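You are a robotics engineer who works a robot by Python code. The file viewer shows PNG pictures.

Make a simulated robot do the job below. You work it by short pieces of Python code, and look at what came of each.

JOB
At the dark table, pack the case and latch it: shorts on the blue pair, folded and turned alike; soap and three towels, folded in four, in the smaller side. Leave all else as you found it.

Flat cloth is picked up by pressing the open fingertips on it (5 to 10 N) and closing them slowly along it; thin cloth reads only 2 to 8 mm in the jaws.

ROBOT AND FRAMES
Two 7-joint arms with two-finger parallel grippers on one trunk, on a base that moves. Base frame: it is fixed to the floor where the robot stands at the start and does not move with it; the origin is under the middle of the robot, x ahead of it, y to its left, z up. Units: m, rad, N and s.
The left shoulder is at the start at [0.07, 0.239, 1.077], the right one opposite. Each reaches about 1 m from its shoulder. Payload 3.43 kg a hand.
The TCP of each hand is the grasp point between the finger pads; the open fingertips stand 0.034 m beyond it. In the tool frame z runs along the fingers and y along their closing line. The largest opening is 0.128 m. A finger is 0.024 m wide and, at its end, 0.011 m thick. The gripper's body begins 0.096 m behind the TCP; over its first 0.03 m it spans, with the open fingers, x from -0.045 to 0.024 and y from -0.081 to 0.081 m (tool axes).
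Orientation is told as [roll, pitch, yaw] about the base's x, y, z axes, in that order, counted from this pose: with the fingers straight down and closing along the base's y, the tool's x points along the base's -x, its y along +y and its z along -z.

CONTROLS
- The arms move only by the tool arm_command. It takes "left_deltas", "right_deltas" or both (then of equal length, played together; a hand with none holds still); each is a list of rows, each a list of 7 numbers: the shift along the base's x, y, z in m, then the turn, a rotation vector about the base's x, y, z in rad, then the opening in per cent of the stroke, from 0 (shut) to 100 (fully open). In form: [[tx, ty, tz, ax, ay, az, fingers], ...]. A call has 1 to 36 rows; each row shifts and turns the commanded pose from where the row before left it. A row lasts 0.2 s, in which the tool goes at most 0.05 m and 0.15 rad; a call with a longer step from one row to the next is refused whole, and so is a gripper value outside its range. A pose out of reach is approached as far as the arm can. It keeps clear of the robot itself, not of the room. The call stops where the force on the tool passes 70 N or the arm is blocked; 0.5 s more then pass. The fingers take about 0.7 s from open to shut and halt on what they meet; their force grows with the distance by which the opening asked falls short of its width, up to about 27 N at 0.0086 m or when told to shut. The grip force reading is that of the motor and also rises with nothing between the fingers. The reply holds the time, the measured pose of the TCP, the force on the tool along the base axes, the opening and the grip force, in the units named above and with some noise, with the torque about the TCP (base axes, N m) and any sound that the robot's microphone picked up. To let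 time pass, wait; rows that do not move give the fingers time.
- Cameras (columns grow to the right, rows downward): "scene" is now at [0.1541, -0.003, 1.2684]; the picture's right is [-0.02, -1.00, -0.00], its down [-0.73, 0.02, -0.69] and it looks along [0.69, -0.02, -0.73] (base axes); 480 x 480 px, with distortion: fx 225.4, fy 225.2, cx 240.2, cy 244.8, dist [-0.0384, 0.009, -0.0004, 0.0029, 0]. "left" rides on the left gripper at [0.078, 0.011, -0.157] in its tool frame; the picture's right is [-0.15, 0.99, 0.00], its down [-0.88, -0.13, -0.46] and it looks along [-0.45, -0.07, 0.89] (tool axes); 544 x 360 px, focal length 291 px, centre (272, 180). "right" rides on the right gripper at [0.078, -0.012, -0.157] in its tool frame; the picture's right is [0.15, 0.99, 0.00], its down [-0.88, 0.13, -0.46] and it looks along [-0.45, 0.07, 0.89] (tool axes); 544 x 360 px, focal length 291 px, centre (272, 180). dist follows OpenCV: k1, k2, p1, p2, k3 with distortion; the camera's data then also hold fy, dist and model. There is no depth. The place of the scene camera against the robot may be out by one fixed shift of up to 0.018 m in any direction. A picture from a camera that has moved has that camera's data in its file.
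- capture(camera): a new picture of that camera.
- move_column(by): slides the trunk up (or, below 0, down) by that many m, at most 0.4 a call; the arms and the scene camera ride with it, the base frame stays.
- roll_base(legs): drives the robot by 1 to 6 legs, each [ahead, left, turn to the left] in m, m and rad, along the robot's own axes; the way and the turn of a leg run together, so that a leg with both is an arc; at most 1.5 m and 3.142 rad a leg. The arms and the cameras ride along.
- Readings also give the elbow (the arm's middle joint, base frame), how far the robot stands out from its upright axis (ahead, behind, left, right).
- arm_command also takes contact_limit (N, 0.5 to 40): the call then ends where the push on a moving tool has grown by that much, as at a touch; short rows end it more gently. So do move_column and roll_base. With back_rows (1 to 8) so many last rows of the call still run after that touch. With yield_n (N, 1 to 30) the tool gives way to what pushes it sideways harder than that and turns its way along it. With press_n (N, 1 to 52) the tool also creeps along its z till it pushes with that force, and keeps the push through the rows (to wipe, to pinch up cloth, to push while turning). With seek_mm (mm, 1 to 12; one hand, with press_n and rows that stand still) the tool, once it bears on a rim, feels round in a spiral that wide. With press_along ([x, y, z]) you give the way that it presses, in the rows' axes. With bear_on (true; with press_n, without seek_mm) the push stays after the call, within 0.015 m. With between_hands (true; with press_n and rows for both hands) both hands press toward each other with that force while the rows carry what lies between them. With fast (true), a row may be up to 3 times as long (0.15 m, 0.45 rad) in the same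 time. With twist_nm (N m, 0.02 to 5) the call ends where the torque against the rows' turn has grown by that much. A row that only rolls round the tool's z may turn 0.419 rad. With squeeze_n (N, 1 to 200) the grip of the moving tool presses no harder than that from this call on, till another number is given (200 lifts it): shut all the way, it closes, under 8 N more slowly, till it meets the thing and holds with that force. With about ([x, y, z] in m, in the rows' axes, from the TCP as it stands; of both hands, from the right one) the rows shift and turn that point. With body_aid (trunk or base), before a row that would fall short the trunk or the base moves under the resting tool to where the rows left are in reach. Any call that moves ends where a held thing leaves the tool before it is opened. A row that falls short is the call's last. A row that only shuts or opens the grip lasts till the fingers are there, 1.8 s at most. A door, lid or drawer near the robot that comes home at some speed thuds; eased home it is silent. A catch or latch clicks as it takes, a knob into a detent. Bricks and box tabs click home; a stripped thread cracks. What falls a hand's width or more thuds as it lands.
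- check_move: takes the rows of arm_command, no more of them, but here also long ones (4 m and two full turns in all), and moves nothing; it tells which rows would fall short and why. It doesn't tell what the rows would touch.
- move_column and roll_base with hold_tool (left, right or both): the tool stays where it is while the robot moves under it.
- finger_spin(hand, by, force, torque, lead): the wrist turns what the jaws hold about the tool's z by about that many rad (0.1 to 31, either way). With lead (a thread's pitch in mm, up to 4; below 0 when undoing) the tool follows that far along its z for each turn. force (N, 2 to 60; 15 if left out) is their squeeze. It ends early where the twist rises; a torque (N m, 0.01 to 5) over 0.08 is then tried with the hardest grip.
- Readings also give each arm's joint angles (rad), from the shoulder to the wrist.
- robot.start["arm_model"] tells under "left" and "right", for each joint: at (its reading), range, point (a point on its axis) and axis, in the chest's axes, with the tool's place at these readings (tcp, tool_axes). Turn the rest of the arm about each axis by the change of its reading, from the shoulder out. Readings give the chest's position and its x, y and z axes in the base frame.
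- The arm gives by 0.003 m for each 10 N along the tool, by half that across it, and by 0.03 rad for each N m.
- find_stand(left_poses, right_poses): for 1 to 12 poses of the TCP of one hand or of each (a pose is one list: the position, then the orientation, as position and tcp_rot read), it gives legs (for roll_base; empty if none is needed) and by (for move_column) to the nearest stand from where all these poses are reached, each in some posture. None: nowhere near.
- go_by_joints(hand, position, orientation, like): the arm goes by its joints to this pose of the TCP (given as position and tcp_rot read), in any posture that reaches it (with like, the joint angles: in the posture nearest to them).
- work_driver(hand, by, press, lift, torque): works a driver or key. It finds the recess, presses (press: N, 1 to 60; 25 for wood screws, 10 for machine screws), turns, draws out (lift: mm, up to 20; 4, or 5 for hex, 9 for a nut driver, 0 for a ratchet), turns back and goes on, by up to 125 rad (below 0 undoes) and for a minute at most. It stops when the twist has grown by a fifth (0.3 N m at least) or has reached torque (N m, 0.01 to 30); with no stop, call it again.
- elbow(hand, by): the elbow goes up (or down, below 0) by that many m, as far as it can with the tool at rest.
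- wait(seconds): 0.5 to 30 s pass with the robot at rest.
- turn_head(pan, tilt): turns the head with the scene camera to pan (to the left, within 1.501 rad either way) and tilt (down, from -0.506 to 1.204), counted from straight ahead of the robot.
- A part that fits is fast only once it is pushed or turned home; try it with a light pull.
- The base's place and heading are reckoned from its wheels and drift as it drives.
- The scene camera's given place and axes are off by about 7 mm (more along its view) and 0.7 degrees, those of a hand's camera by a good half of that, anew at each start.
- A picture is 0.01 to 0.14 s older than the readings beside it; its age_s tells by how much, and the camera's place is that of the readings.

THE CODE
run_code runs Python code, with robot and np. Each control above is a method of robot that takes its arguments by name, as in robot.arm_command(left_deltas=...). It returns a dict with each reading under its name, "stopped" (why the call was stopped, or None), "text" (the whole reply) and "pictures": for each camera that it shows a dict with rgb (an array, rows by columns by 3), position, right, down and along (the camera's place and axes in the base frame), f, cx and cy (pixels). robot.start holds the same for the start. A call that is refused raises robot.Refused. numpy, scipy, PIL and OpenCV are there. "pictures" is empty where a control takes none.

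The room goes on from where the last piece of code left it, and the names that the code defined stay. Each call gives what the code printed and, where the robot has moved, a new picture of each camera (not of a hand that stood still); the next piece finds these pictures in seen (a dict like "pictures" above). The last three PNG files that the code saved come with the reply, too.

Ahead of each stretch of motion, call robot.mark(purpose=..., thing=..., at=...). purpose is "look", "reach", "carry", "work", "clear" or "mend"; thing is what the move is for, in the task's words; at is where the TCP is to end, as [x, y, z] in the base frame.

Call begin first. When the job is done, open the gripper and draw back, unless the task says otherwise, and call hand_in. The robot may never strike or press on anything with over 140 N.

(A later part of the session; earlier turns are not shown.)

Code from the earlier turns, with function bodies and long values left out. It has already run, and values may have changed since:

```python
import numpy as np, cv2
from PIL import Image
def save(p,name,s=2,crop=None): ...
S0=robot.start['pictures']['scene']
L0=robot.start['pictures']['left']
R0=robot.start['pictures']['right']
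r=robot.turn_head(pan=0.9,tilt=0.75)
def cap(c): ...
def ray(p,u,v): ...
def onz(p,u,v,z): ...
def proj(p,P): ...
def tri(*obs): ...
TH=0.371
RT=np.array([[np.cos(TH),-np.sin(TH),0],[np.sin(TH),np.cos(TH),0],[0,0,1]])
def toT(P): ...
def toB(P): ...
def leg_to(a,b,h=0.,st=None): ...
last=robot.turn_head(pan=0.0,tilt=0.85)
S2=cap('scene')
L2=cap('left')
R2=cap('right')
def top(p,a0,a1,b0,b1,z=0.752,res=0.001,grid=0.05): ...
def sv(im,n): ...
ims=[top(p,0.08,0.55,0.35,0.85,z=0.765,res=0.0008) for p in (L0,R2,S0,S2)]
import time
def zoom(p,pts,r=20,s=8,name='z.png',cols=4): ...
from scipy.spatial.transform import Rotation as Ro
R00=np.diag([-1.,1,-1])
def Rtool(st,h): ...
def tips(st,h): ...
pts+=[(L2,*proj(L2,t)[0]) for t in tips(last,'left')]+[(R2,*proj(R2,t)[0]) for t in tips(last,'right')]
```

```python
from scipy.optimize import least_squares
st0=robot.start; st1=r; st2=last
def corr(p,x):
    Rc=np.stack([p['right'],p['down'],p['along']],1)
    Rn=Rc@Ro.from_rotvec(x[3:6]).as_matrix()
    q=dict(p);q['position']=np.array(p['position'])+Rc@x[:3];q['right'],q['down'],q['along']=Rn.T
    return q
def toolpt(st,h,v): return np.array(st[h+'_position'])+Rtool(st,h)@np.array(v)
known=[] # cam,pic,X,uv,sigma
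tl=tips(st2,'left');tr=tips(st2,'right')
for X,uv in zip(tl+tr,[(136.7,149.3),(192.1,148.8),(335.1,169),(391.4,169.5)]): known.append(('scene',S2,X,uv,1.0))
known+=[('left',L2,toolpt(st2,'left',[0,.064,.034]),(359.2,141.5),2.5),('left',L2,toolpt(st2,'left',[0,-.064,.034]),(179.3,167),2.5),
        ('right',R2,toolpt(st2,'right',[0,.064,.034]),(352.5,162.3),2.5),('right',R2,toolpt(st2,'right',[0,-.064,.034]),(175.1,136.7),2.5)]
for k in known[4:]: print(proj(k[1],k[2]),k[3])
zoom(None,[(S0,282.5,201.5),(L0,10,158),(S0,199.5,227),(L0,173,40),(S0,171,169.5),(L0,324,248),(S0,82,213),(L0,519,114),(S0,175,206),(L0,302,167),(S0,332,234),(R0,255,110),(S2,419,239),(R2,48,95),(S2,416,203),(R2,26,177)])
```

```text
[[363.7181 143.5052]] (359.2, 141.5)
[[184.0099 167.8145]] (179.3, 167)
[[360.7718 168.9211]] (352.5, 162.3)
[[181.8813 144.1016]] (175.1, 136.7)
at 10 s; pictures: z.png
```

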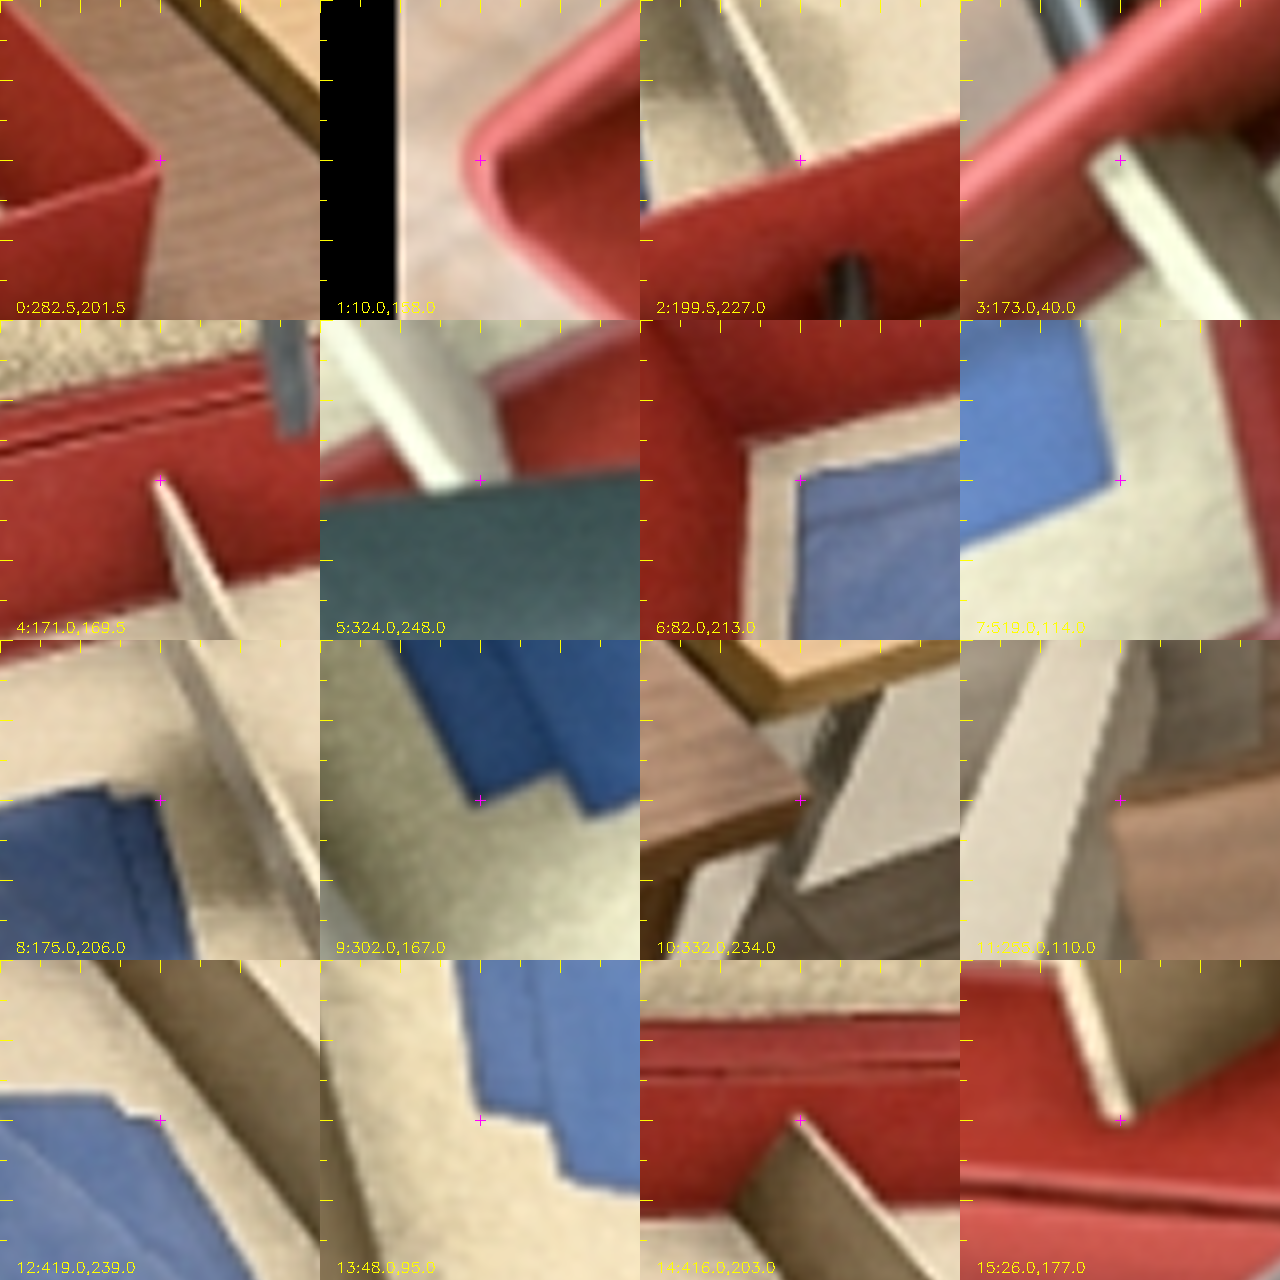

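```python
s,l,rr='scene','left','right'
# points: name -> (obs list, height over the table or None)
PTS=dict(
 crotch=([(l,L2,152,59),(rr,R2,419.7,93),(s,S2,244.7,261.6)],0.004),
 wl=([(l,L2,281,185.2),(rr,R2,455.3,232.3),(s,S2,198.6,206.8)],0.005),
 wr=([(rr,R2,290,213),(s,S2,287.2,205.5)],0.005),
 gr=([(l,L2,427.7,76.4),(s,S2,116.3,239)],0.002),
 wh=([(l,L2,423,64.3),(s,S2,116.5,243.5)],0.002),
 bh2=([(rr,R2,48,94),(s,S2,418.8,238.8)],None),
 dv2=([(rr,R2,25.7,176.8),(s,S2,415.5,202.5)],None),
 rim0=([(l,L0,10,157.5),(s,S0,281.8,201.5)],None),
 bw0=([(l,L0,518.5,114.6),(s,S0,82,212.4)],None),
 bh0=([(l,L0,301.3,167.8),(s,S0,174.7,205.3)],None),
 tc0=([(rr,R0,253.6,111.5),(s,S0,332,233.8)],0.0),
)
def fit():
    names=list(PTS)
    X0=[tri(*[(o[1],o[2],o[3]) for o in PTS[n][0]])[0] for n in names]
    idx={s:0,l:6,rr:12}
    def res(x):
        out=[]
        out+=list(x[0:3]/0.013)+list(x[3:6]/0.010)
        for i in (6,12): out+=list(x[i:i+3]/0.003)+list(x[i+3:i+6]/0.006)
        for c,p,X,uv,sg in known: out+=list((proj(corr(p,x[idx[c]:idx[c]+6]),X)[0]-uv)/sg)
        for k,n in enumerate(names):
            X=x[19+3*k:22+3*k]
            for c,p,u,v in PTS[n][0]: out+=list((proj(corr(p,x[idx[c]:idx[c]+6]),X)[0]-(u,v))/0.7)
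            if PTS[n][1] is not None: out.append((X[2]-x[18]-PTS[n][1])/0.002)
        if ZT is not None: out.append((x[18]-ZT)/0.001)
        return np.array(out)
    sol=least_squares(res,np.r_[np.zeros(18),0.75,np.ravel(X0)])
    x=sol.x;print('cost',sol.cost,'n',len(sol.fun),'max',np.abs(sol.fun).max());print(x[:18].reshape(3,6),'zt',x[18])
    for k,n in enumerate(names): print(n,toT(x[19+3*k:22+3*k]))
    return {c:x[i:i+6] for c,i in idx.items()}
ZT=None
CAL=fit()
def C(c,p): return corr(p,CAL[c])
def capc(c):
    p=cap(c);q=C(c,p);q['raw']=p;return q
sv(top(C(s,S2),-0.05,0.85,0.1,2.05,z=0.757,res=0.00125,grid=0.1),'t1.png')
```

```text
cost 13.191090430860893 n 88 max 1.6805412319301842
[[ 0.0152 -0.0072  0.0069 -0.015   0.0037 -0.004 ]
 [ 0.0022  0.0014 -0.0012  0.0011  0.0042  0.0013]
 [ 0.0049  0.0034 -0.0007 -0.006  -0.0023  0.0027]] zt 0.7570124089616395
crotch [0.2214 1.1174 0.7608]
wl [0.5144 1.3182 0.7631]
wr [0.5186 0.9256 0.7626]
gr [0.3258 1.6223 0.7593]
wh [0.3026 1.6118 0.7593]
bh2 [0.3187 0.4453 0.7754]
dv2 [0.4596 0.421  0.8392]
rim0 [0.0897 0.1383 0.8516]
bw0 [0.3989 0.75   0.7694]
bh0 [0.323  0.4359 0.7601]
tc0 [-0.0088 -0.0122  0.7551]
at 10 s; pictures: t1.png
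```

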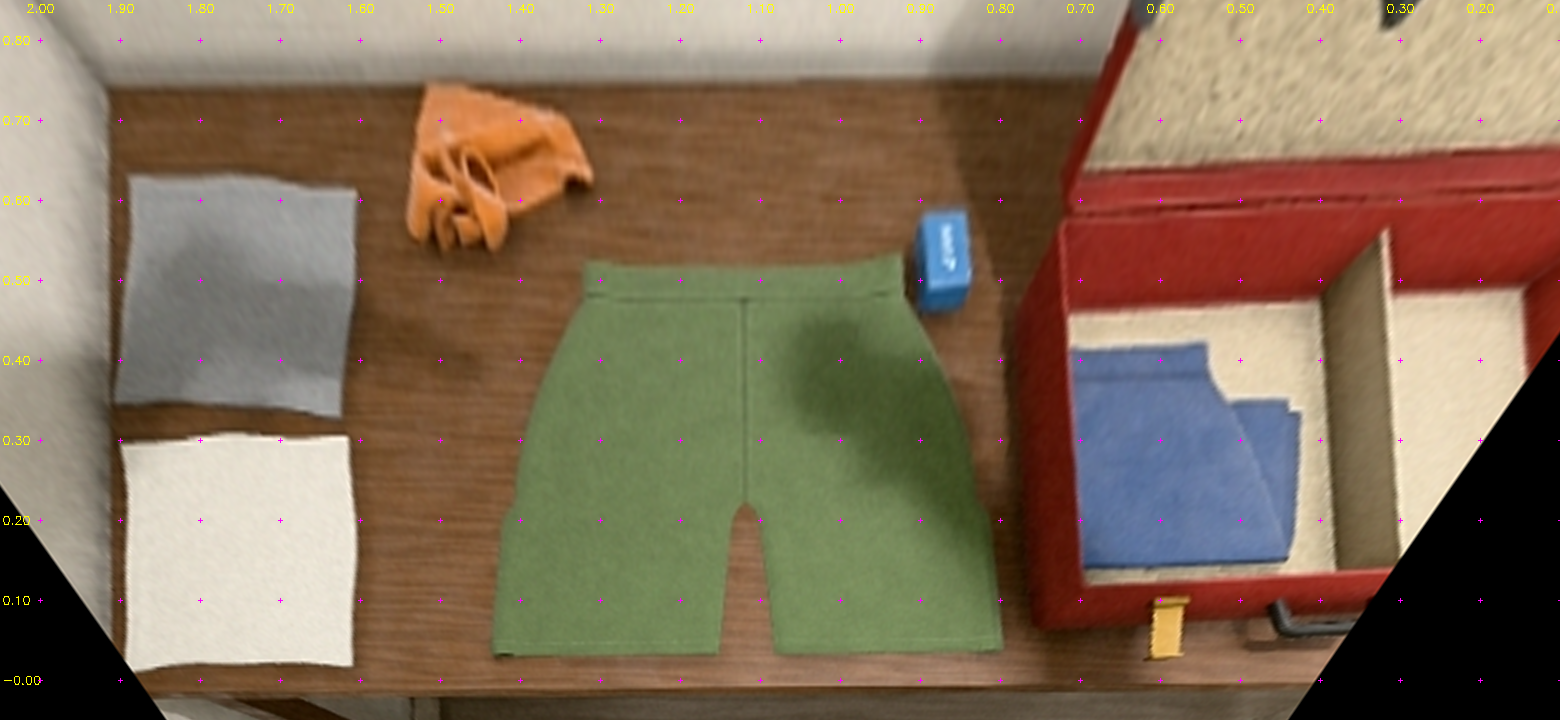

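```python
ZT0=0.757
from scipy.spatial.transform import Slerp
def Rz(t): return Ro.from_rotvec([0,0,t]).as_matrix()
def ori(yaw=0.,lean_b=0.,lean_a=0.):
    # tool axes in base frame; lean_b>0: body leans to +b; lean_a>0: body leans to +a (table frame)
    return RT@Ro.from_rotvec([-lean_b,lean_a,0]).as_matrix()@Rz(yaw)@R00
def tcp_from_tip(tipT,R): return toB(tipT)-R[:,2]*0.034
def pose(st,h): return np.array(st[h+'_position']),Rtool(st,h),st[h+'_gripper_width']/0.128*100
def basepose(st):
    ax=np.array(st['chest axes'])[0]; x,y,_=st['robot x, y, heading']
    return np.array([x,y,st['chest position'][2]]),np.arctan2(ax[1],ax[0])
def rows_between(seq):
    return [[*(p1-p0),*Ro.from_matrix(R1@R0_.T).as_rotvec(),float(np.clip(g1,0,100))] for (p0,R0_,g0),(p1,R1,g1) in zip(seq[:-1],seq[1:])]
def fl(rows): return [[float(v) for v in r_] for r_ in rows]
def emul(base,wps,verbose=True):
    # base=(a,b,h,chest z); wps={'left':[(p,R)..]}
    o,th=basepose(last); g=toB([base[0],base[1],base[3]]); Q=Rz(th-(TH+base[2]))
    kw={}
    for h,w in wps.items():
        seq=[pose(last,h)]+[(o+Q@(p-g),Q@R,30) for p,R,*_ in w]
        kw[h+'_deltas']=fl(rows_between(seq))
    t=robot.check_move(**kw)
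    if verbose: print(base,t['text'][:900])
    return t
def W(a,b,h,R=None,g=None):
    R=ori() if R is None else R
    return (tcp_from_tip([a,b,ZT0+h],R),R,g)
for base in [(-0.23,1.30,-0.2,1.227),(-0.23,1.22,-0.2,1.227),(-0.23,1.25,-0.35,1.227)]:
    Lw=[W(.49,1.29,.15),W(.49,1.29,0),W(.49,1.22,.09),W(.49,1.12,.16),W(.49,1.03,.09),W(.49,.95,0)]
    Rw=[W(.06,1.41,.15),W(.06,1.41,0),W(.06,1.28,.14),W(.06,1.12,.27),W(.06,.97,.14),W(.06,.83,0)]
    emul(base,dict(left=Lw,right=Rw))
```

```text
(-0.23, 1.3, -0.2, 1.227) left hand would fall short: row 5, 6 (row 5: joint 2 at its end (1 is at the shoulder); short by 0.028 m and 0.0 rad; no clear posture reaches the last pose from here; it does with the base 0.2 m ahead and 0.0 to the left; with body_aid the robot looks for a place from which the rows are in reach)
right hand would fall short: row 4, 5, 6 (row 4: joint 4 at its end (1 is at the shoulder); short by 0.101 m and 0.0 rad; another posture of the arm reaches the last pose; with body_aid the robot looks for a place from which the rows are in reach)
(-0.23, 1.22, -0.2, 1.227) left hand would fall short: row 2, 6 (row 2: the arm would meet the other arm; short by 0.015 m and 0.0 rad; no clear posture reaches the last pose from here; it does with the base 0.071 m ahead and -0.071 to the left; it does with the tool turned by [-0.105, -0.506, 0.0] rad about the base axes; with body_aid the robot looks for a place from which the rows are in reach)
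right hand would fall short: row 1, 2, 5, 6 (row 1: joint 2 at its end (1 is at the shoulder); short by 0.012 m and 0.0 rad; another posture of the arm reaches the last pose; with body_aid the robot looks for a place from which the rows are in reach)
(-0.23, 1.25, -0.35, 1.227) left hand would fall short: row 6 (row 6: the arm is stretched; short by 0.028 m and 0.0 rad; the last pose is in reach with the trunk moved by -0.1 m; with body_aid the robot looks for a place from which the rows are in reach)
right hand would fall short: row 1, 2 (row 1: joint 2 at its end (1 is at the shoulder); short by 0.034 m and 0.017 rad; another posture of the arm reaches the last pose; with body_aid the robot looks for a place from which the rows are in reach)
at 10 s; pictures: scene
```

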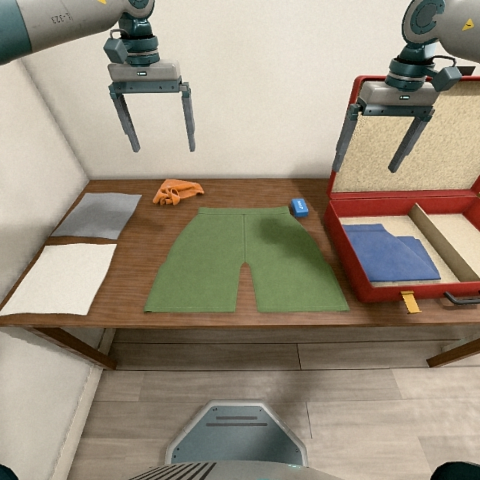

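```python
t=emul((-0.23,1.25,-0.35,1.227),dict(left=Lw,right=Rw),False); print({k:v for k,v in t.items() if k!='pictures'})
import itertools,re
t0=time.time()
def short(t): return sum(float(x) for x in re.findall(r'short by ([\d.]+) m',t['text']))+0.1*sum(float(x) for x in re.findall(r'm and ([\d.]+) rad',t['text']))
out=[]
Lw=[W(.485,1.295,.12),W(.485,1.295,0),W(.485,1.22,.09,ori(0,0,-.1)),W(.485,1.12,.15,ori(0,0,-.2)),W(.485,1.03,.09,ori(0,0,-.3)),W(.485,.95,0,ori(0,0,-.35))]
Rw=[W(.065,1.41,.10),W(.065,1.41,0),W(.065,1.28,.13),W(.065,1.12,.24),W(.065,.97,.13),W(.065,.83,0)]
for base in itertools.product((-0.25,-0.30),(1.3,1.38),(-0.25,-0.45),(1.227,1.3)):
    t=emul(base,dict(left=Lw,right=Rw),False); print(base,round(short(t),3),re.findall(r'(left|right) hand would fall short: (.*?;)',t['text']))
print(time.time()-t0)
```

```text
{'stopped': None, 'text': 'left hand would fall short: row 6 (row 6: the arm is stretched; short by 0.028 m and 0.0 rad; the last pose is in reach with the trunk moved by -0.1 m; with body_aid the robot looks for a place from which the rows are in reach)\nright hand would fall short: row 1, 2 (row 1: joint 2 at its end (1 is at the shoulder); short by 0.034 m and 0.017 rad; another posture of the arm reaches the last pose; with body_aid the robot looks for a place from which the rows are in reach)', 'left hand would fall short': 'row 6 (row 6: the arm is stretched; short by 0.028 m and 0.0 rad; the last pose is in reach with the trunk moved by -0.1 m; with body_aid the robot looks for a place from which the rows are in reach)', 'right hand would fall short': 'row 1, 2 (row 1: joint 2 at its end (1 is at the shoulder); short by 0.034 m and 0.017 rad; another posture of the arm reaches the last pose; with body_aid the robot looks for a place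 from which the rows are in reach)'}
(-0.25, 1.3, -0.25, 1.227) 0.043 [('left', 'row 6 (row 6: joint 2 at its end (1 is at the shoulder);')]
(-0.25, 1.3, -0.25, 1.3) 0.078 [('left', 'row 6 (row 6: joint 2 at its end (1 is at the shoulder);')]
(-0.25, 1.3, -0.45, 1.227) 0.012 [('right', "row 1, 2 (row 1: the arm would meet the robot's body;")]
(-0.25, 1.3, -0.45, 1.3) 0.026 [('left', 'row 6 (row 6: the arm is stretched;'), ('right', "row 1, 2 (row 1: the arm would meet the robot's body;")]
(-0.25, 1.38, -0.25, 1.227) 0.027 [('left', 'row 5, 6 (row 5: joint 2 at its end (1 is at the shoulder);')]
(-0.25, 1.38, -0.25, 1.3) 0.052 [('left', 'row 5, 6 (row 5: joint 2 at its end (1 is at the shoulder);')]
(-0.25, 1.38, -0.45, 1.227) 0.062 [('left', 'row 6 (row 6: the arm is stretched;')]
(-0.25, 1.38, -0.45, 1.3) 0.093 [('left', 'row 6 (row 6: the arm is stretched;')]
(-0.3, 1.3, -0.25, 1.227) 0.113 [('left', 'row 6 (row 6: the arm is stretched;')]
(-0.3, 1.3, -0.25, 1.3) 0.021 [('left', 'row 5, 6 (row 5: the arm is stretched;')]
(-0.3, 1.3, -0.45, 1.227) 0.024 [('left', 'row 6 (row 6: the arm is stretched;'), ('right', "row 1, 2 (row 1: the arm would meet the robot's body;")]
(-0.3, 1.3, -0.45, 1.3) 0.076 [('left', 'row 6 (row 6: the arm is stretched;'), ('right', "row 1, 2 (row 1: the arm would meet the robot's body;")]
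(-0.3, 1.38, -0.25, 1.227) 0.118 [('left', 'row 5, 6 (row 5: the arm is stretched;')]
(-0.3, 1.38, -0.25, 1.3) 0.01 [('left', 'row 2, 4, 5, 6 (row 2: the arm is stretched;')]
(-0.3, 1.38, -0.45, 1.227) 0.123 [('left', 'row 6 (row 6: the arm is stretched;')]
(-0.3, 1.38, -0.45, 1.3) 0.028 [('left', 'row 5, 6 (row 5: the arm is stretched;')]
7.83432412147522
at 10 s; pictures: scene
```

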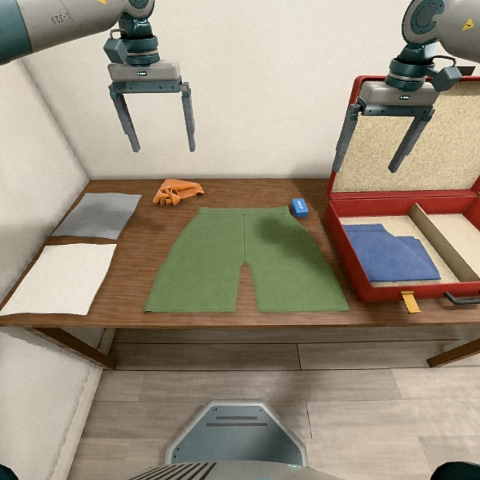

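```python
for base in itertools.product((-0.22,-0.25),(1.28,1.32),(-0.33,-0.40),(1.18,1.227)):
    t=emul(base,dict(left=Lw,right=Rw),False); print(base,round(short(t),3),re.findall(r'(left|right) hand would fall short: (.*?;)',t['text']))
```

```text
(-0.22, 1.28, -0.33, 1.18) 0.144 [('right', "row 3, 5, 6 (row 3: the arm would meet the robot's body;")]
(-0.22, 1.28, -0.33, 1.227) 0.163 [('right', 'row 5, 6 (row 5: joint 4 at its end (1 is at the shoulder);')]
(-0.22, 1.28, -0.4, 1.18) 0.025 [('right', 'row 1, 2, 3, 4, 5, 6 (row 1: joint 2 at its end (1 is at the shoulder);')]
(-0.22, 1.28, -0.4, 1.227) 0.025 [('right', "row 1, 2, 3, 4, 5, 6 (row 1: the arm would meet the robot's body;")]
(-0.22, 1.32, -0.33, 1.18) 0.163 [('right', 'row 5, 6 (row 5: joint 4 at its end (1 is at the shoulder);')]
(-0.22, 1.32, -0.33, 1.227) 0.029 [('left', "row 6 (row 6: the arm would meet the robot's body;"), ('right', 'row 4, 5 (row 4: joint 4 at its end (1 is at the shoulder);')]
(-0.22, 1.32, -0.4, 1.18) 0.018 [('right', "row 1, 2 (row 1: the arm would meet the robot's body;")]
(-0.22, 1.32, -0.4, 1.227) 0.015 [('right', "row 1, 2 (row 1: the arm would meet the robot's body;")]
(-0.25, 1.28, -0.33, 1.18) 0.0 []
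(-0.25, 1.28, -0.33, 1.227) 0.0 []
(-0.25, 1.28, -0.4, 1.18) 0.017 [('right', "row 1, 2 (row 1: the arm would meet the robot's body;")]
(-0.25, 1.28, -0.4, 1.227) 0.016 [('right', "row 1, 2 (row 1: the arm would meet the robot's body;")]
(-0.25, 1.32, -0.33, 1.18) 0.014 [('left', 'row 6 (row 6: joint 2 at its end (1 is at the shoulder);')]
(-0.25, 1.32, -0.33, 1.227) 0.034 [('left', 'row 6 (row 6: joint 2 at its end (1 is at the shoulder);')]
(-0.25, 1.32, -0.4, 1.18) 0.0 []
(-0.25, 1.32, -0.4, 1.227) 0.007 [('left', 'row 6 (row 6: joint 2 at its end (1 is at the shoulder);')]
at 10 s; pictures: scene
```

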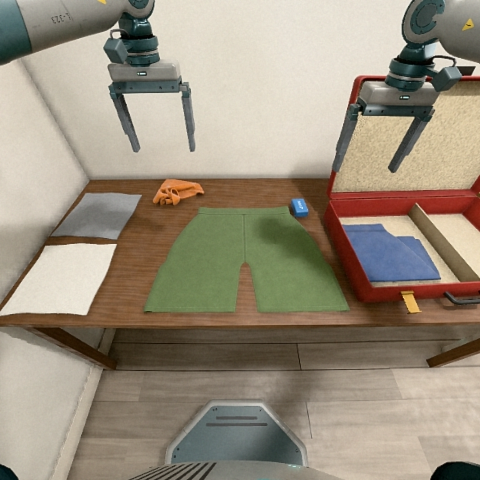

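```python
from scipy.interpolate import PchipInterpolator
def leg_to(a,b,h=0.,st=None):
    o,th=basepose(st or last)
    g=toB([a,b,0])[:2]; dth=TH+h-th
    d=Rz(-th)[:2,:2]@(g-o[:2])
    if abs(dth)>1e-4:
        V=np.array([[np.sin(dth),-(1-np.cos(dth))],[1-np.cos(dth),np.sin(dth)]])/dth
        d=np.linalg.solve(V,d)
    return [float(d[0]),float(d[1]),float(dth)]
GR={'left':100.,'right':100.}
def plan(wps,v=0.04,w=0.12,start=None,lin=False,hold=0):
    hs=list(wps); n=len(wps[hs[0]]); seqs={}
    for h in hs:
        p,R,g=pose(last,h) if start is None else start[h]
        sq=[(p,R,GR[h] if start is None else g)]
        for q in wps[h]: sq.append((q[0],q[1],sq[-1][2] if q[2] is None else q[2]))
        seqs[h]=sq
    vs=np.broadcast_to(v,(n,)); T=[0]
    for i in range(n):
        T.append(T[-1]+max(0.3,*[max(np.linalg.norm(s_[i+1][0]-s_[i][0])/vs[i],Ro.from_matrix(s_[i+1][1]@s_[i][1].T).magnitude()/w) for s_ in seqs.values()]))
    T=np.array(T); N=int(np.ceil(T[-1]))
    while True:
        ts=np.linspace(0,T[-1],N+1); out={}; ok=True
        for h,sq in seqs.items():
            Pw=np.array([q[0] for q in sq])
            if lin or n==1: P=np.stack([np.interp(ts,T,Pw[:,k]) for k in range(3)],1)
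            else: P=toB(PchipInterpolator(T,toT(Pw))(ts))
            Rs=Slerp(T,Ro.from_matrix([q[1] for q in sq]))(ts).as_matrix(); G=np.interp(ts,T,[q[2] for q in sq])
            rw=np.array(rows_between(list(zip(P,Rs,G))))
            if np.linalg.norm(rw[:,:3],axis=1).max()>0.049 or np.linalg.norm(rw[:,3:6],axis=1).max()>0.147: ok=False
            out[h]=fl(rw)+[[0.]*6+[float(G[-1])]]*hold
        if ok: return out
        N+=1
def show(st=None):
    st=st or last
    for h in ('left','right'):
        p,R,g=pose(st,h); tp=toT(p+R[:,2]*0.034)
        print(h,'tip',tp-[0,0,ZT0],'F',np.array(st[h+'_ft_force'])@RT,'w',st[h+'_gripper_width'],'g',st[h+'_grasp_force'],'elb',toT(st[h+'_elbow']).round(2),'q',st[h+'_joint angles'])
    o,th=basepose(st); print('base',toT(o),round(th-TH,3),'stopped',st['stopped'],'t',st['time_s'],{k:v for k,v in st.items() if 'sound' in k or 'heard' in k})
KNOWN=set(robot.start.keys())
def run(rows,check=True,**kw):
    global last
    n=len(next(iter(rows.values())))
    for i in range(0,n,36):
        a={h+'_deltas':rw[i:i+36] for h,rw in rows.items()}
        if check:
            t=robot.check_move(**a)
            if 'fall short' in t['text'] and short(t)>0.004:
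                print('CHECK:',t['text']); raise RuntimeError('falls short')
        last=robot.arm_command(**a,**kw)
        for h,rw in rows.items(): GR[h]=rw[i:i+36][-1][6]
        ex={k:v for k,v in last.items() if k not in KNOWN}
        if ex: print('extra',ex)
        if last['stopped']: print('STOPPED',last['stopped']); break
    return last
def go(v=0.04,w=0.12,check=True,lin=False,hold=0,kw={},**wps):
    return run(plan(wps,v,w,lin=lin,hold=hold),check,**kw)
def mark(p,t,w): robot.mark(purpose=p,thing=t,at=[float(x) for x in (w[0] if isinstance(w,tuple) else w)])
def pc(mm): return mm/1.28
mark('reach','shorts',W(.485,1.295,0))
last=robot.roll_base(legs=[leg_to(-0.25,1.28,-0.33)]); show()
last=robot.turn_head(pan=0.0,tilt=1.0)
S3=capc('scene')
go(left=[W(.485,1.295,.17,g=pc(60)),W(.485,1.295,.07,g=pc(38))],right=[W(.10,1.2,.2,g=pc(60)),W(.065,1.41,.07,g=pc(38))]); show()
L4=capc('left');R4=capc('right')
sv(np.hstack([top(L4,.40,.60,1.2,1.4,z=.761,res=.0004,grid=.02),top(R4,-.02,.18,1.3,1.5,z=.761,res=.0004,grid=.02)]),'t1.png')
sv(top(S3,-0.05,0.8,0.6,1.7,z=.761,res=0.001,grid=0.1),'t2.png')
```

```text
left tip [0.4636 1.2109 0.3891] F [ 0.9682 -0.2694  0.    ] w 0.128 g 0.0 elb [0.29 1.5  1.36] q [1.929, 0.443, -1.682, 1.262, -1.279, 1.707, -2.32]
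right tip [0.2584 0.7663 0.3641] F [ 0.6317 -0.0311 -0.1   ] w 0.128 g 0.1 elb [-0.07  0.66  1.35] q [1.958, 0.775, -1.738, 1.518, -1.304, 1.688, -2.405]
base [-0.2575  1.2719  1.2266] -0.326 stopped None t 12.2 {}
extra {"left joints allow a turn about the tool's z of": [0.873, -5.061], "right joints allow a turn about the tool's z of": [4.363, -1.745]}
left tip [0.4841 1.296  0.0703] F [-0.1501  0.1657  0.3   ] w 0.0381 g 0.0 elb [0.31 1.57 1.2 ] q [1.518, 0.613, -1.836, 1.389, -1.564, 1.269, -2.033]
right tip [0.0636 1.4108 0.0704] F [ 0.0674  0.7249 -0.1   ] w 0.0381 g 0.1 elb [0.15 1.09 1.17] q [1.445, -0.41, -1.857, 1.836, -1.747, 1.377, -1.182]
base [-0.2576  1.2719  1.2266] -0.326 stopped None t 18.5 {}
at 18 s; pictures: scene, right, left, t1.png, t2.png
```

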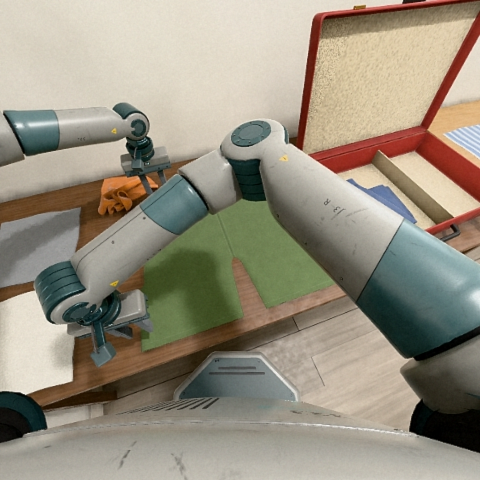

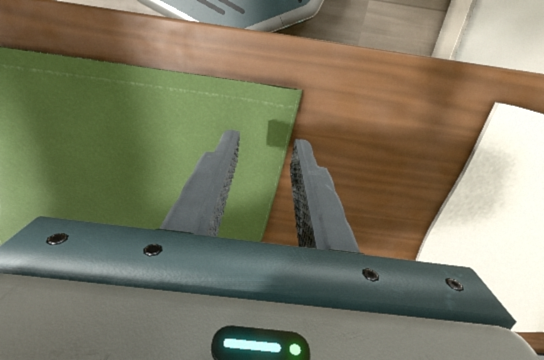

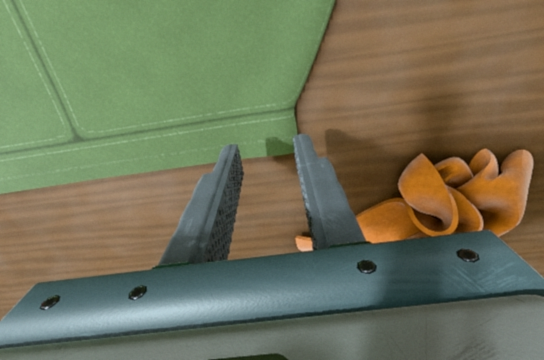

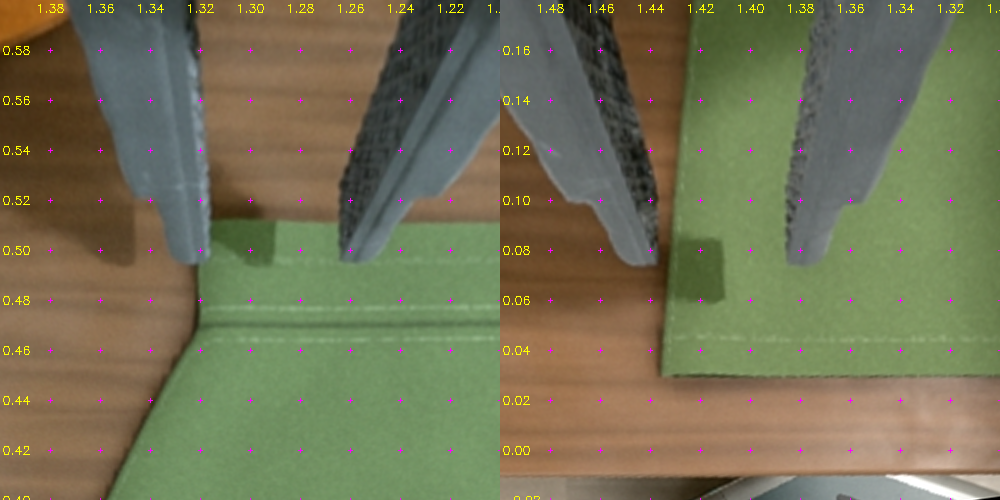

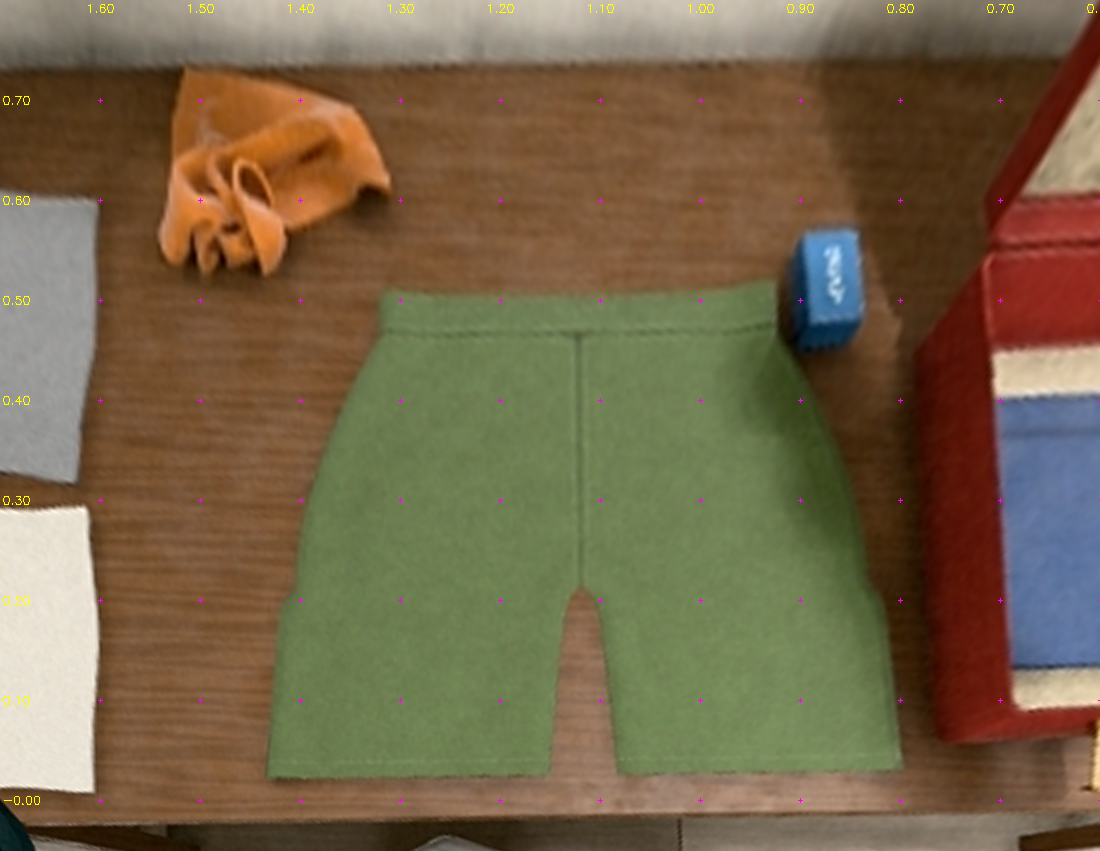

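```python
KNOWN|={"left joints allow a turn about the tool's z of","right joints allow a turn about the tool's z of"}
go(v=0.025,left=[W(.487,1.293,.012)],right=[W(.058,1.406,.012)]); show()
mark('work','shorts',W(.487,1.293,0))
def still(hs,n): return {h:[[0.]*6+[GR[h]]]*n for h in hs}
run(still(['left','right'],5),check=False,press_n=7); show(); print(last['text'][:300])
```

```text
left tip [0.4872 1.2929 0.0126] F [ 0.1501 -0.1657  0.4   ] w 0.0381 g 0.0 elb [0.31 1.55 1.17] q [1.435, 0.567, -1.855, 1.299, -1.597, 1.199, -2.061]
right tip [0.0578 1.4064 0.0126] F [-0.1346  0.4816  0.3   ] w 0.0381 g 0.0 elb [0.14 1.08 1.1 ] q [1.253, -0.374, -1.904, 1.803, -1.916, 1.44, -1.22]
base [-0.2575  1.2719  1.227 ] -0.326 stopped None t 19.6 {}
extra {'left_mean force': [0.35, 0.42, 2.72], 'right_mean force': [-0.09, 0.31, 1.16]}
left tip [0.487  1.2925 0.0067] F [-0.1759  0.9268  7.4   ] w 0.0381 g 0.1 elb [0.3  1.55 1.16] q [1.422, 0.562, -1.854, 1.286, -1.6, 1.189, -2.068]
right tip [0.0575 1.4061 0.0053] F [ 1.3203 -0.1917  6.9   ] w 0.0381 g 0.1 elb [0.14 1.08 1.09] q [1.244, -0.374, -1.918, 1.792, -1.929, 1.429, -1.227]
base [-0.2576  1.2719  1.2272] -0.326 stopped None t 20.8 {}
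time_s: 20.8
left_position: [0.6692, 1.062, 0.7977]
left_tcp_rot: [0.002, -0.002, 0.37]
left_ft_force: [-0.5, 0.8, 7.4]
left_mean force: [0.35, 0.42, 2.72]
left_moment: [-0.15, 0.21, 0.02]
left_gripper_width: 0.0381
left_grasp_force: 0.1
left_joint angles: [1.422, 0.562, -1.854, 1.286, -1.6, 1.189,
at 21 s; pictures: scene, right, left
```

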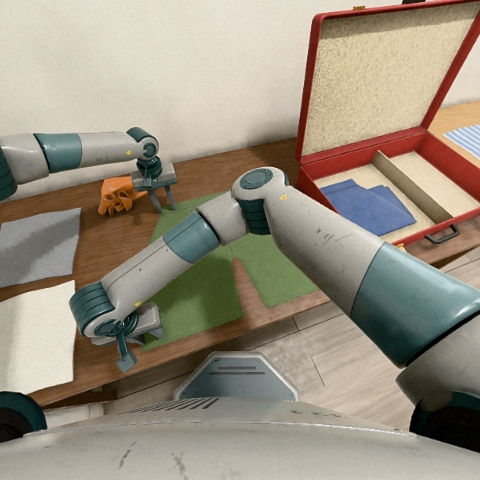

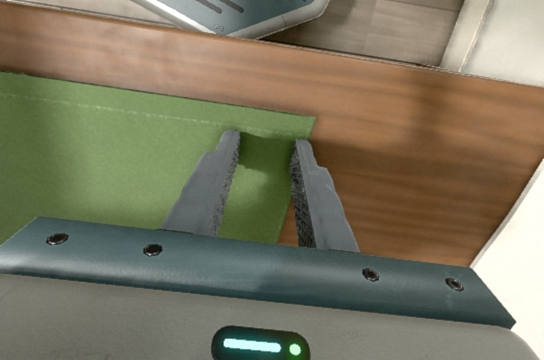

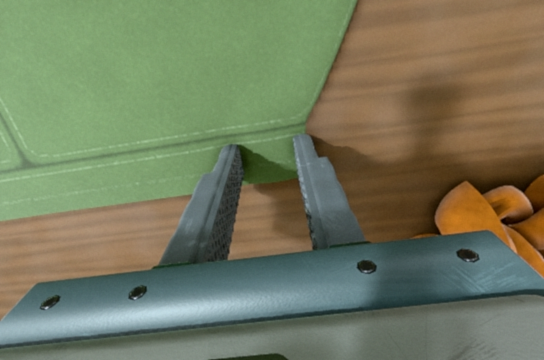

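```python
def closerows(hs,n=7,extra=2):
    return {h:[[0.]*6+[float(g)] for g in np.linspace(GR[h],0,n+1)[1:]]+[[0.]*7]*extra for h in hs}
run(closerows(['left','right']),check=False,press_n=7); show()
L=capc('left');R=capc('right')
sv(np.hstack([cv2.resize(p['rgb'][70:250,170:370],None,fx=3.5,fy=3.5,interpolation=cv2.INTER_CUBIC) for p in (L,R)]),'z.png')
```

```text
extra {'left_mean force': [-0.79, 0.21, 6.99], 'right_mean force': [0.27, 0.49, 6.98]}
left tip [0.4867 1.2917 0.0069] F [-0.6937  0.6991  7.    ] w 0.0088 g 26.1 elb [0.3  1.55 1.16] q [1.421, 0.562, -1.848, 1.285, -1.597, 1.19, -2.072]
right tip [0.0575 1.4068 0.0054] F [0.3314 0.3003 6.9   ] w 0.0066 g 2.6 elb [0.14 1.08 1.09] q [1.244, -0.375, -1.918, 1.791, -1.927, 1.431, -1.229]
base [-0.2576  1.2719  1.227 ] -0.326 stopped None t 27.9 {}
at 28 s; pictures: scene, right, left, z.png
```

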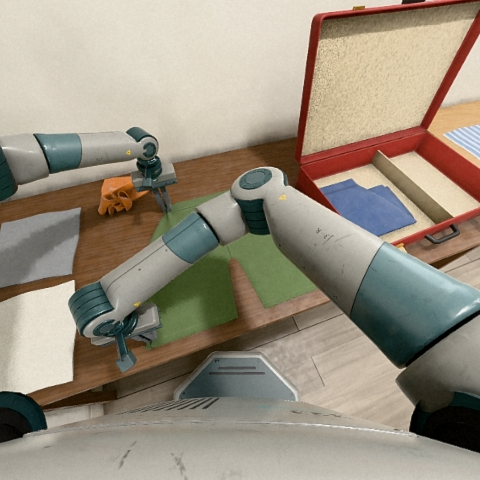

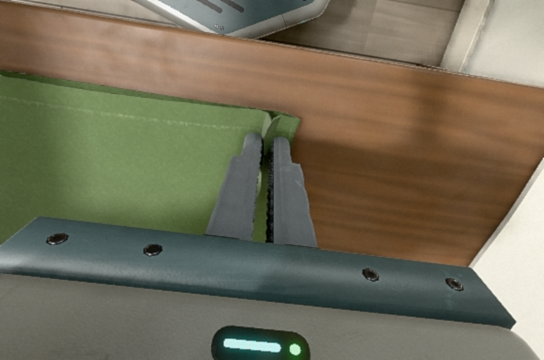

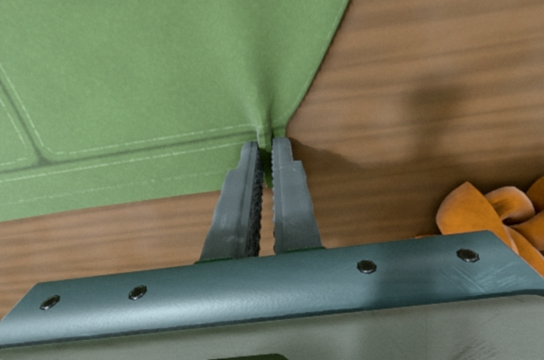

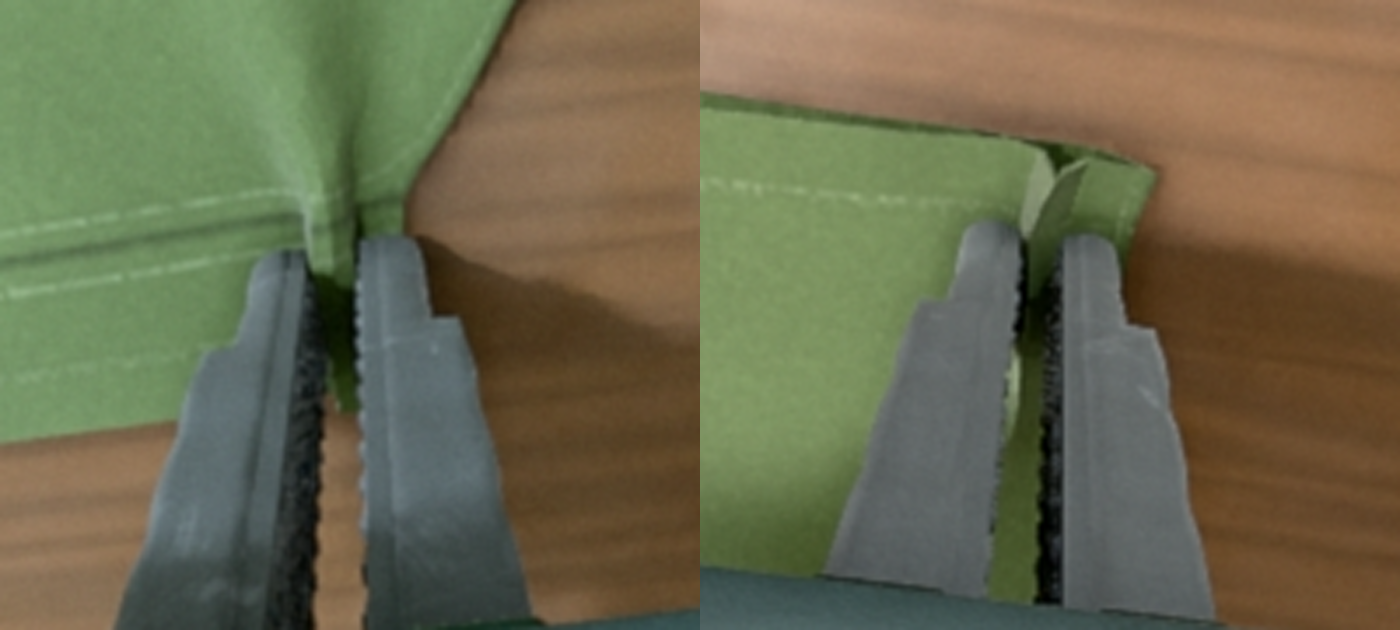

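```python
last=robot.wait(seconds=0.5); show()
```

```text
left tip [0.4867 1.2916 0.007 ] F [-0.7093  0.3832  6.2   ] w 0.0088 g 25.6 elb [0.3  1.55 1.16] q [1.421, 0.562, -1.848, 1.285, -1.597, 1.19, -2.07]
right tip [0.0576 1.4069 0.0054] F [0.4039 0.4867 7.1   ] w 0.0066 g 2.6 elb [0.14 1.08 1.09] q [1.244, -0.375, -1.918, 1.791, -1.927, 1.431, -1.229]
base [-0.2576  1.2719  1.227 ] -0.326 stopped None t 28.4 {}
at 28 s; pictures: scene
```

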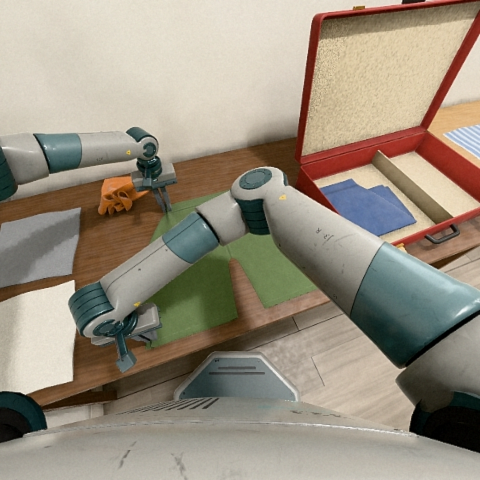

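```python
last=robot.arm_command(right_deltas=[[0.]*7]*3); show(); print(last['text'])
```

```text
left tip [0.4867 1.2917 0.007 ] F [-0.9527  0.5852  6.3   ] w 0.0088 g 25.6 elb [0.3  1.55 1.16] q [1.421, 0.562, -1.848, 1.285, -1.597, 1.19, -2.07]
right tip [0.0576 1.4069 0.0054] F [0.4246 0.264  7.    ] w 0.0066 g 3.1 elb [0.14 1.08 1.09] q [1.244, -0.375, -1.918, 1.791, -1.927, 1.431, -1.229]
base [-0.2576  1.2719  1.227 ] -0.326 stopped None t 29.1 {}
time_s: 29.1
left_position: [0.6693, 1.0613, 0.798]
left_tcp_rot: [-0.002, 0.0, 0.37]
left_ft_force: [-1.1, 0.2, 6.3]
left_mean force: [-0.87, 0.3, 6.27]
left_moment: [-0.07, 0.13, 0.01]
left_gripper_width: 0.0088
left_grasp_force: 25.6
left_joint angles: [1.421, 0.562, -1.848, 1.285, -1.597, 1.19, -2.07]
left_elbow: [0.406, 1.2359, 1.1619]
right_position: [0.2275, 1.013, 0.7964]
right_tcp_rot: [0.0, -0.005, 0.377]
right_ft_force: [0.3, 0.4, 7.0]
right_mean force: [0.07, 0.48, 6.99]
right_moment: [-0.02, 0.13, 0.01]
right_gripper_width: 0.0066
right_grasp_force: 3.1
right_joint angles: [1.244, -0.375, -1.918, 1.791, -1.927, 1.431, -1.229]
right_elbow: [0.418, 0.741, 1.093]
right joints allow a turn about the tool's z of: [2.793, -0.873]
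trunk travel left (down, up): [-0.707, 0.233]
robot x, y, heading: [-0.0172, 0.773, 0.042]
stands out: [0.76, 0.3, 0.53, 0.32]
chest position: [-0.0134, 0.7773, 1.227]
chest axes: [[0.999, 0.0449, -0.003], [-0.0449, 0.999, -0.0015], [0.003, 0.0017, 1.0]]
head pan, tilt: [-0.002, 1.002]
at 29 s; pictures: scene
```

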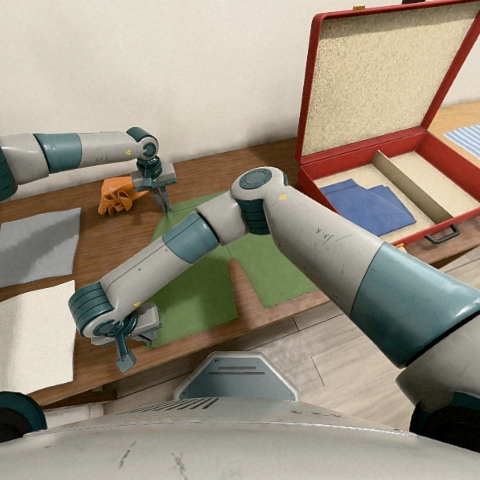

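```python
mark('work','shorts',W(.487,.95,0.01))
go(v=0.015,left=[W(.487,1.275,.04)],right=[W(.058,1.375,.06)]); show()
def hz(ps,name='z.png',crop=(120,30,430,260),s=2.4):
    x0,y0,x1,y1=crop
    sv(np.hstack([cv2.resize(np.ascontiguousarray(p['rgb'][y0:y1,x0:x1]),None,fx=s,fy=s,interpolation=cv2.INTER_CUBIC) for p in ps]),name)
hz([capc('left'),capc('right')])
```

```text
left tip [0.4869 1.2766 0.0363] F [-0.1139  0.2589  0.    ] w 0.0083 g 24.8 elb [0.31 1.54 1.18] q [1.463, 0.55, -1.834, 1.307, -1.581, 1.237, -2.046]
right tip [0.058  1.3746 0.0575] F [ 0.0518  0.409  -0.2   ] w 0.0024 g 26.6 elb [0.15 1.05 1.12] q [1.333, -0.305, -1.829, 1.932, -1.852, 1.482, -1.185]
base [-0.2576  1.2719  1.2269] -0.326 stopped None t 30.7 {}
at 31 s; pictures: scene, right, left, z.png
```

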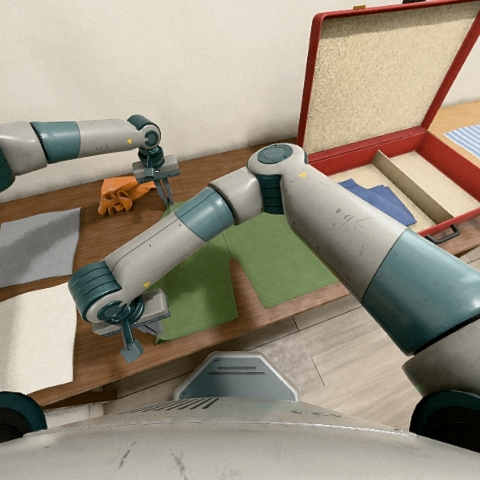

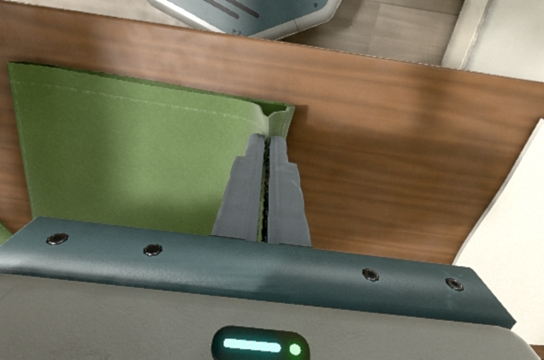

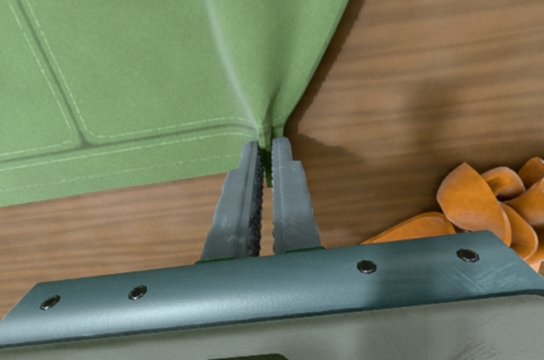

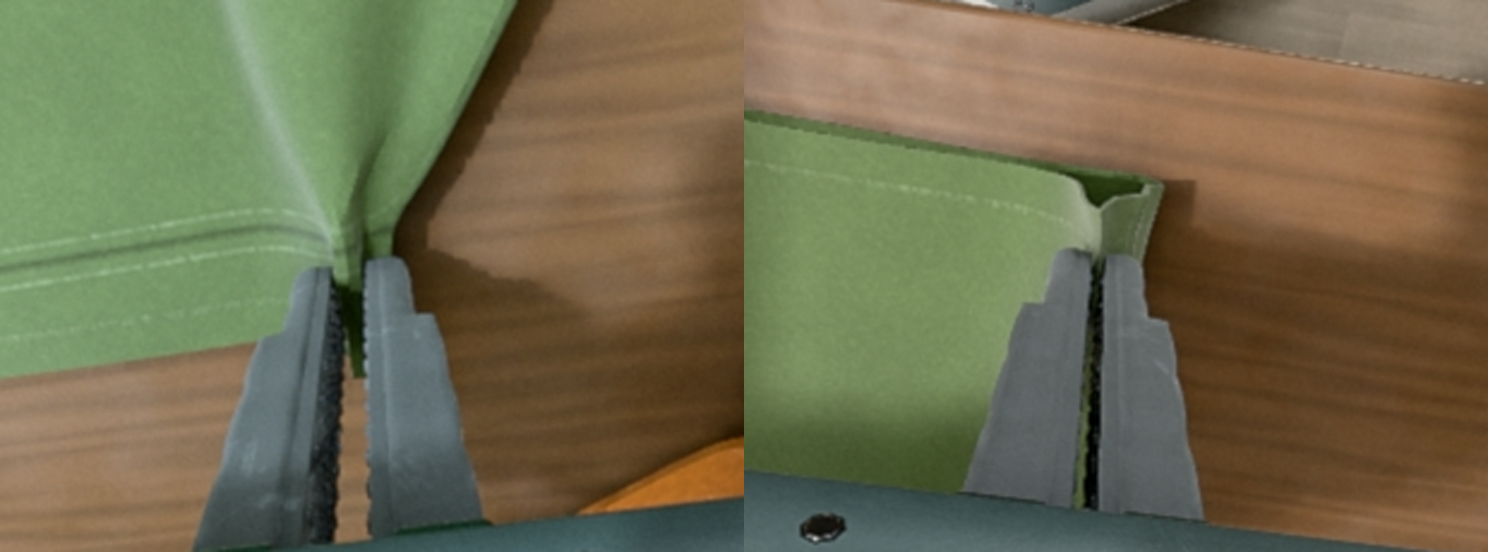

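```python
for lb in (0,-.3,-.5):
  for la in (-.1,-.3):
    Lw=[W(.487,1.20,.105),W(.487,1.119,.135,ori(0,lb*.3,la*.5)),W(.487,1.04,.085,ori(0,lb*.7,la)),W(.487,.965,0.018,ori(0,lb,la))]
    Rw=[W(.058,1.25,.16),W(.058,1.119,.23),W(.058,.98,.14,ori(0,-.15)),W(.058,.855,0.018,ori(0,-.3))]
    for base in [(-0.2576,1.272,-.326,1.227),(-0.2576,1.13,-.326,1.227)]:
        k=0 if base[1]>1.2 else 1
        t=emul(base,dict(left=Lw[k:],right=Rw[k:]),False); print(lb,la,base,round(short(t),3),re.findall(r'(left|right) hand would fall short: (.*?;)',t['text']))
```

```text
0 -0.1 (-0.2576, 1.272, -0.326, 1.227) 0.036 [('left', 'row 4 (row 4: the arm is stretched;')]
0 -0.1 (-0.2576, 1.13, -0.326, 1.227) 0.0 []
0 -0.3 (-0.2576, 1.272, -0.326, 1.227) 0.0 []
0 -0.3 (-0.2576, 1.13, -0.326, 1.227) 0.0 []
-0.3 -0.1 (-0.2576, 1.272, -0.326, 1.227) 0.112 [('left', 'row 4 (row 4: the arm is stretched;')]
-0.3 -0.1 (-0.2576, 1.13, -0.326, 1.227) 0.0 []
-0.3 -0.3 (-0.2576, 1.272, -0.326, 1.227) 0.062 [('left', 'row 4 (row 4: joint 2 at its end (1 is at the shoulder);')]
-0.3 -0.3 (-0.2576, 1.13, -0.326, 1.227) 0.0 []
-0.5 -0.1 (-0.2576, 1.272, -0.326, 1.227) 0.034 [('left', 'row 3, 4 (row 3: the arm is stretched;')]
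-0.5 -0.1 (-0.2576, 1.13, -0.326, 1.227) 0.03 [('left', 'row 3 (row 3: the arm is stretched;')]
-0.5 -0.3 (-0.2576, 1.272, -0.326, 1.227) 0.107 [('left', 'row 4 (row 4: joint 2 at its end (1 is at the shoulder);')]
-0.5 -0.3 (-0.2576, 1.13, -0.326, 1.227) 0.0 []
at 31 s; pictures: scene
```

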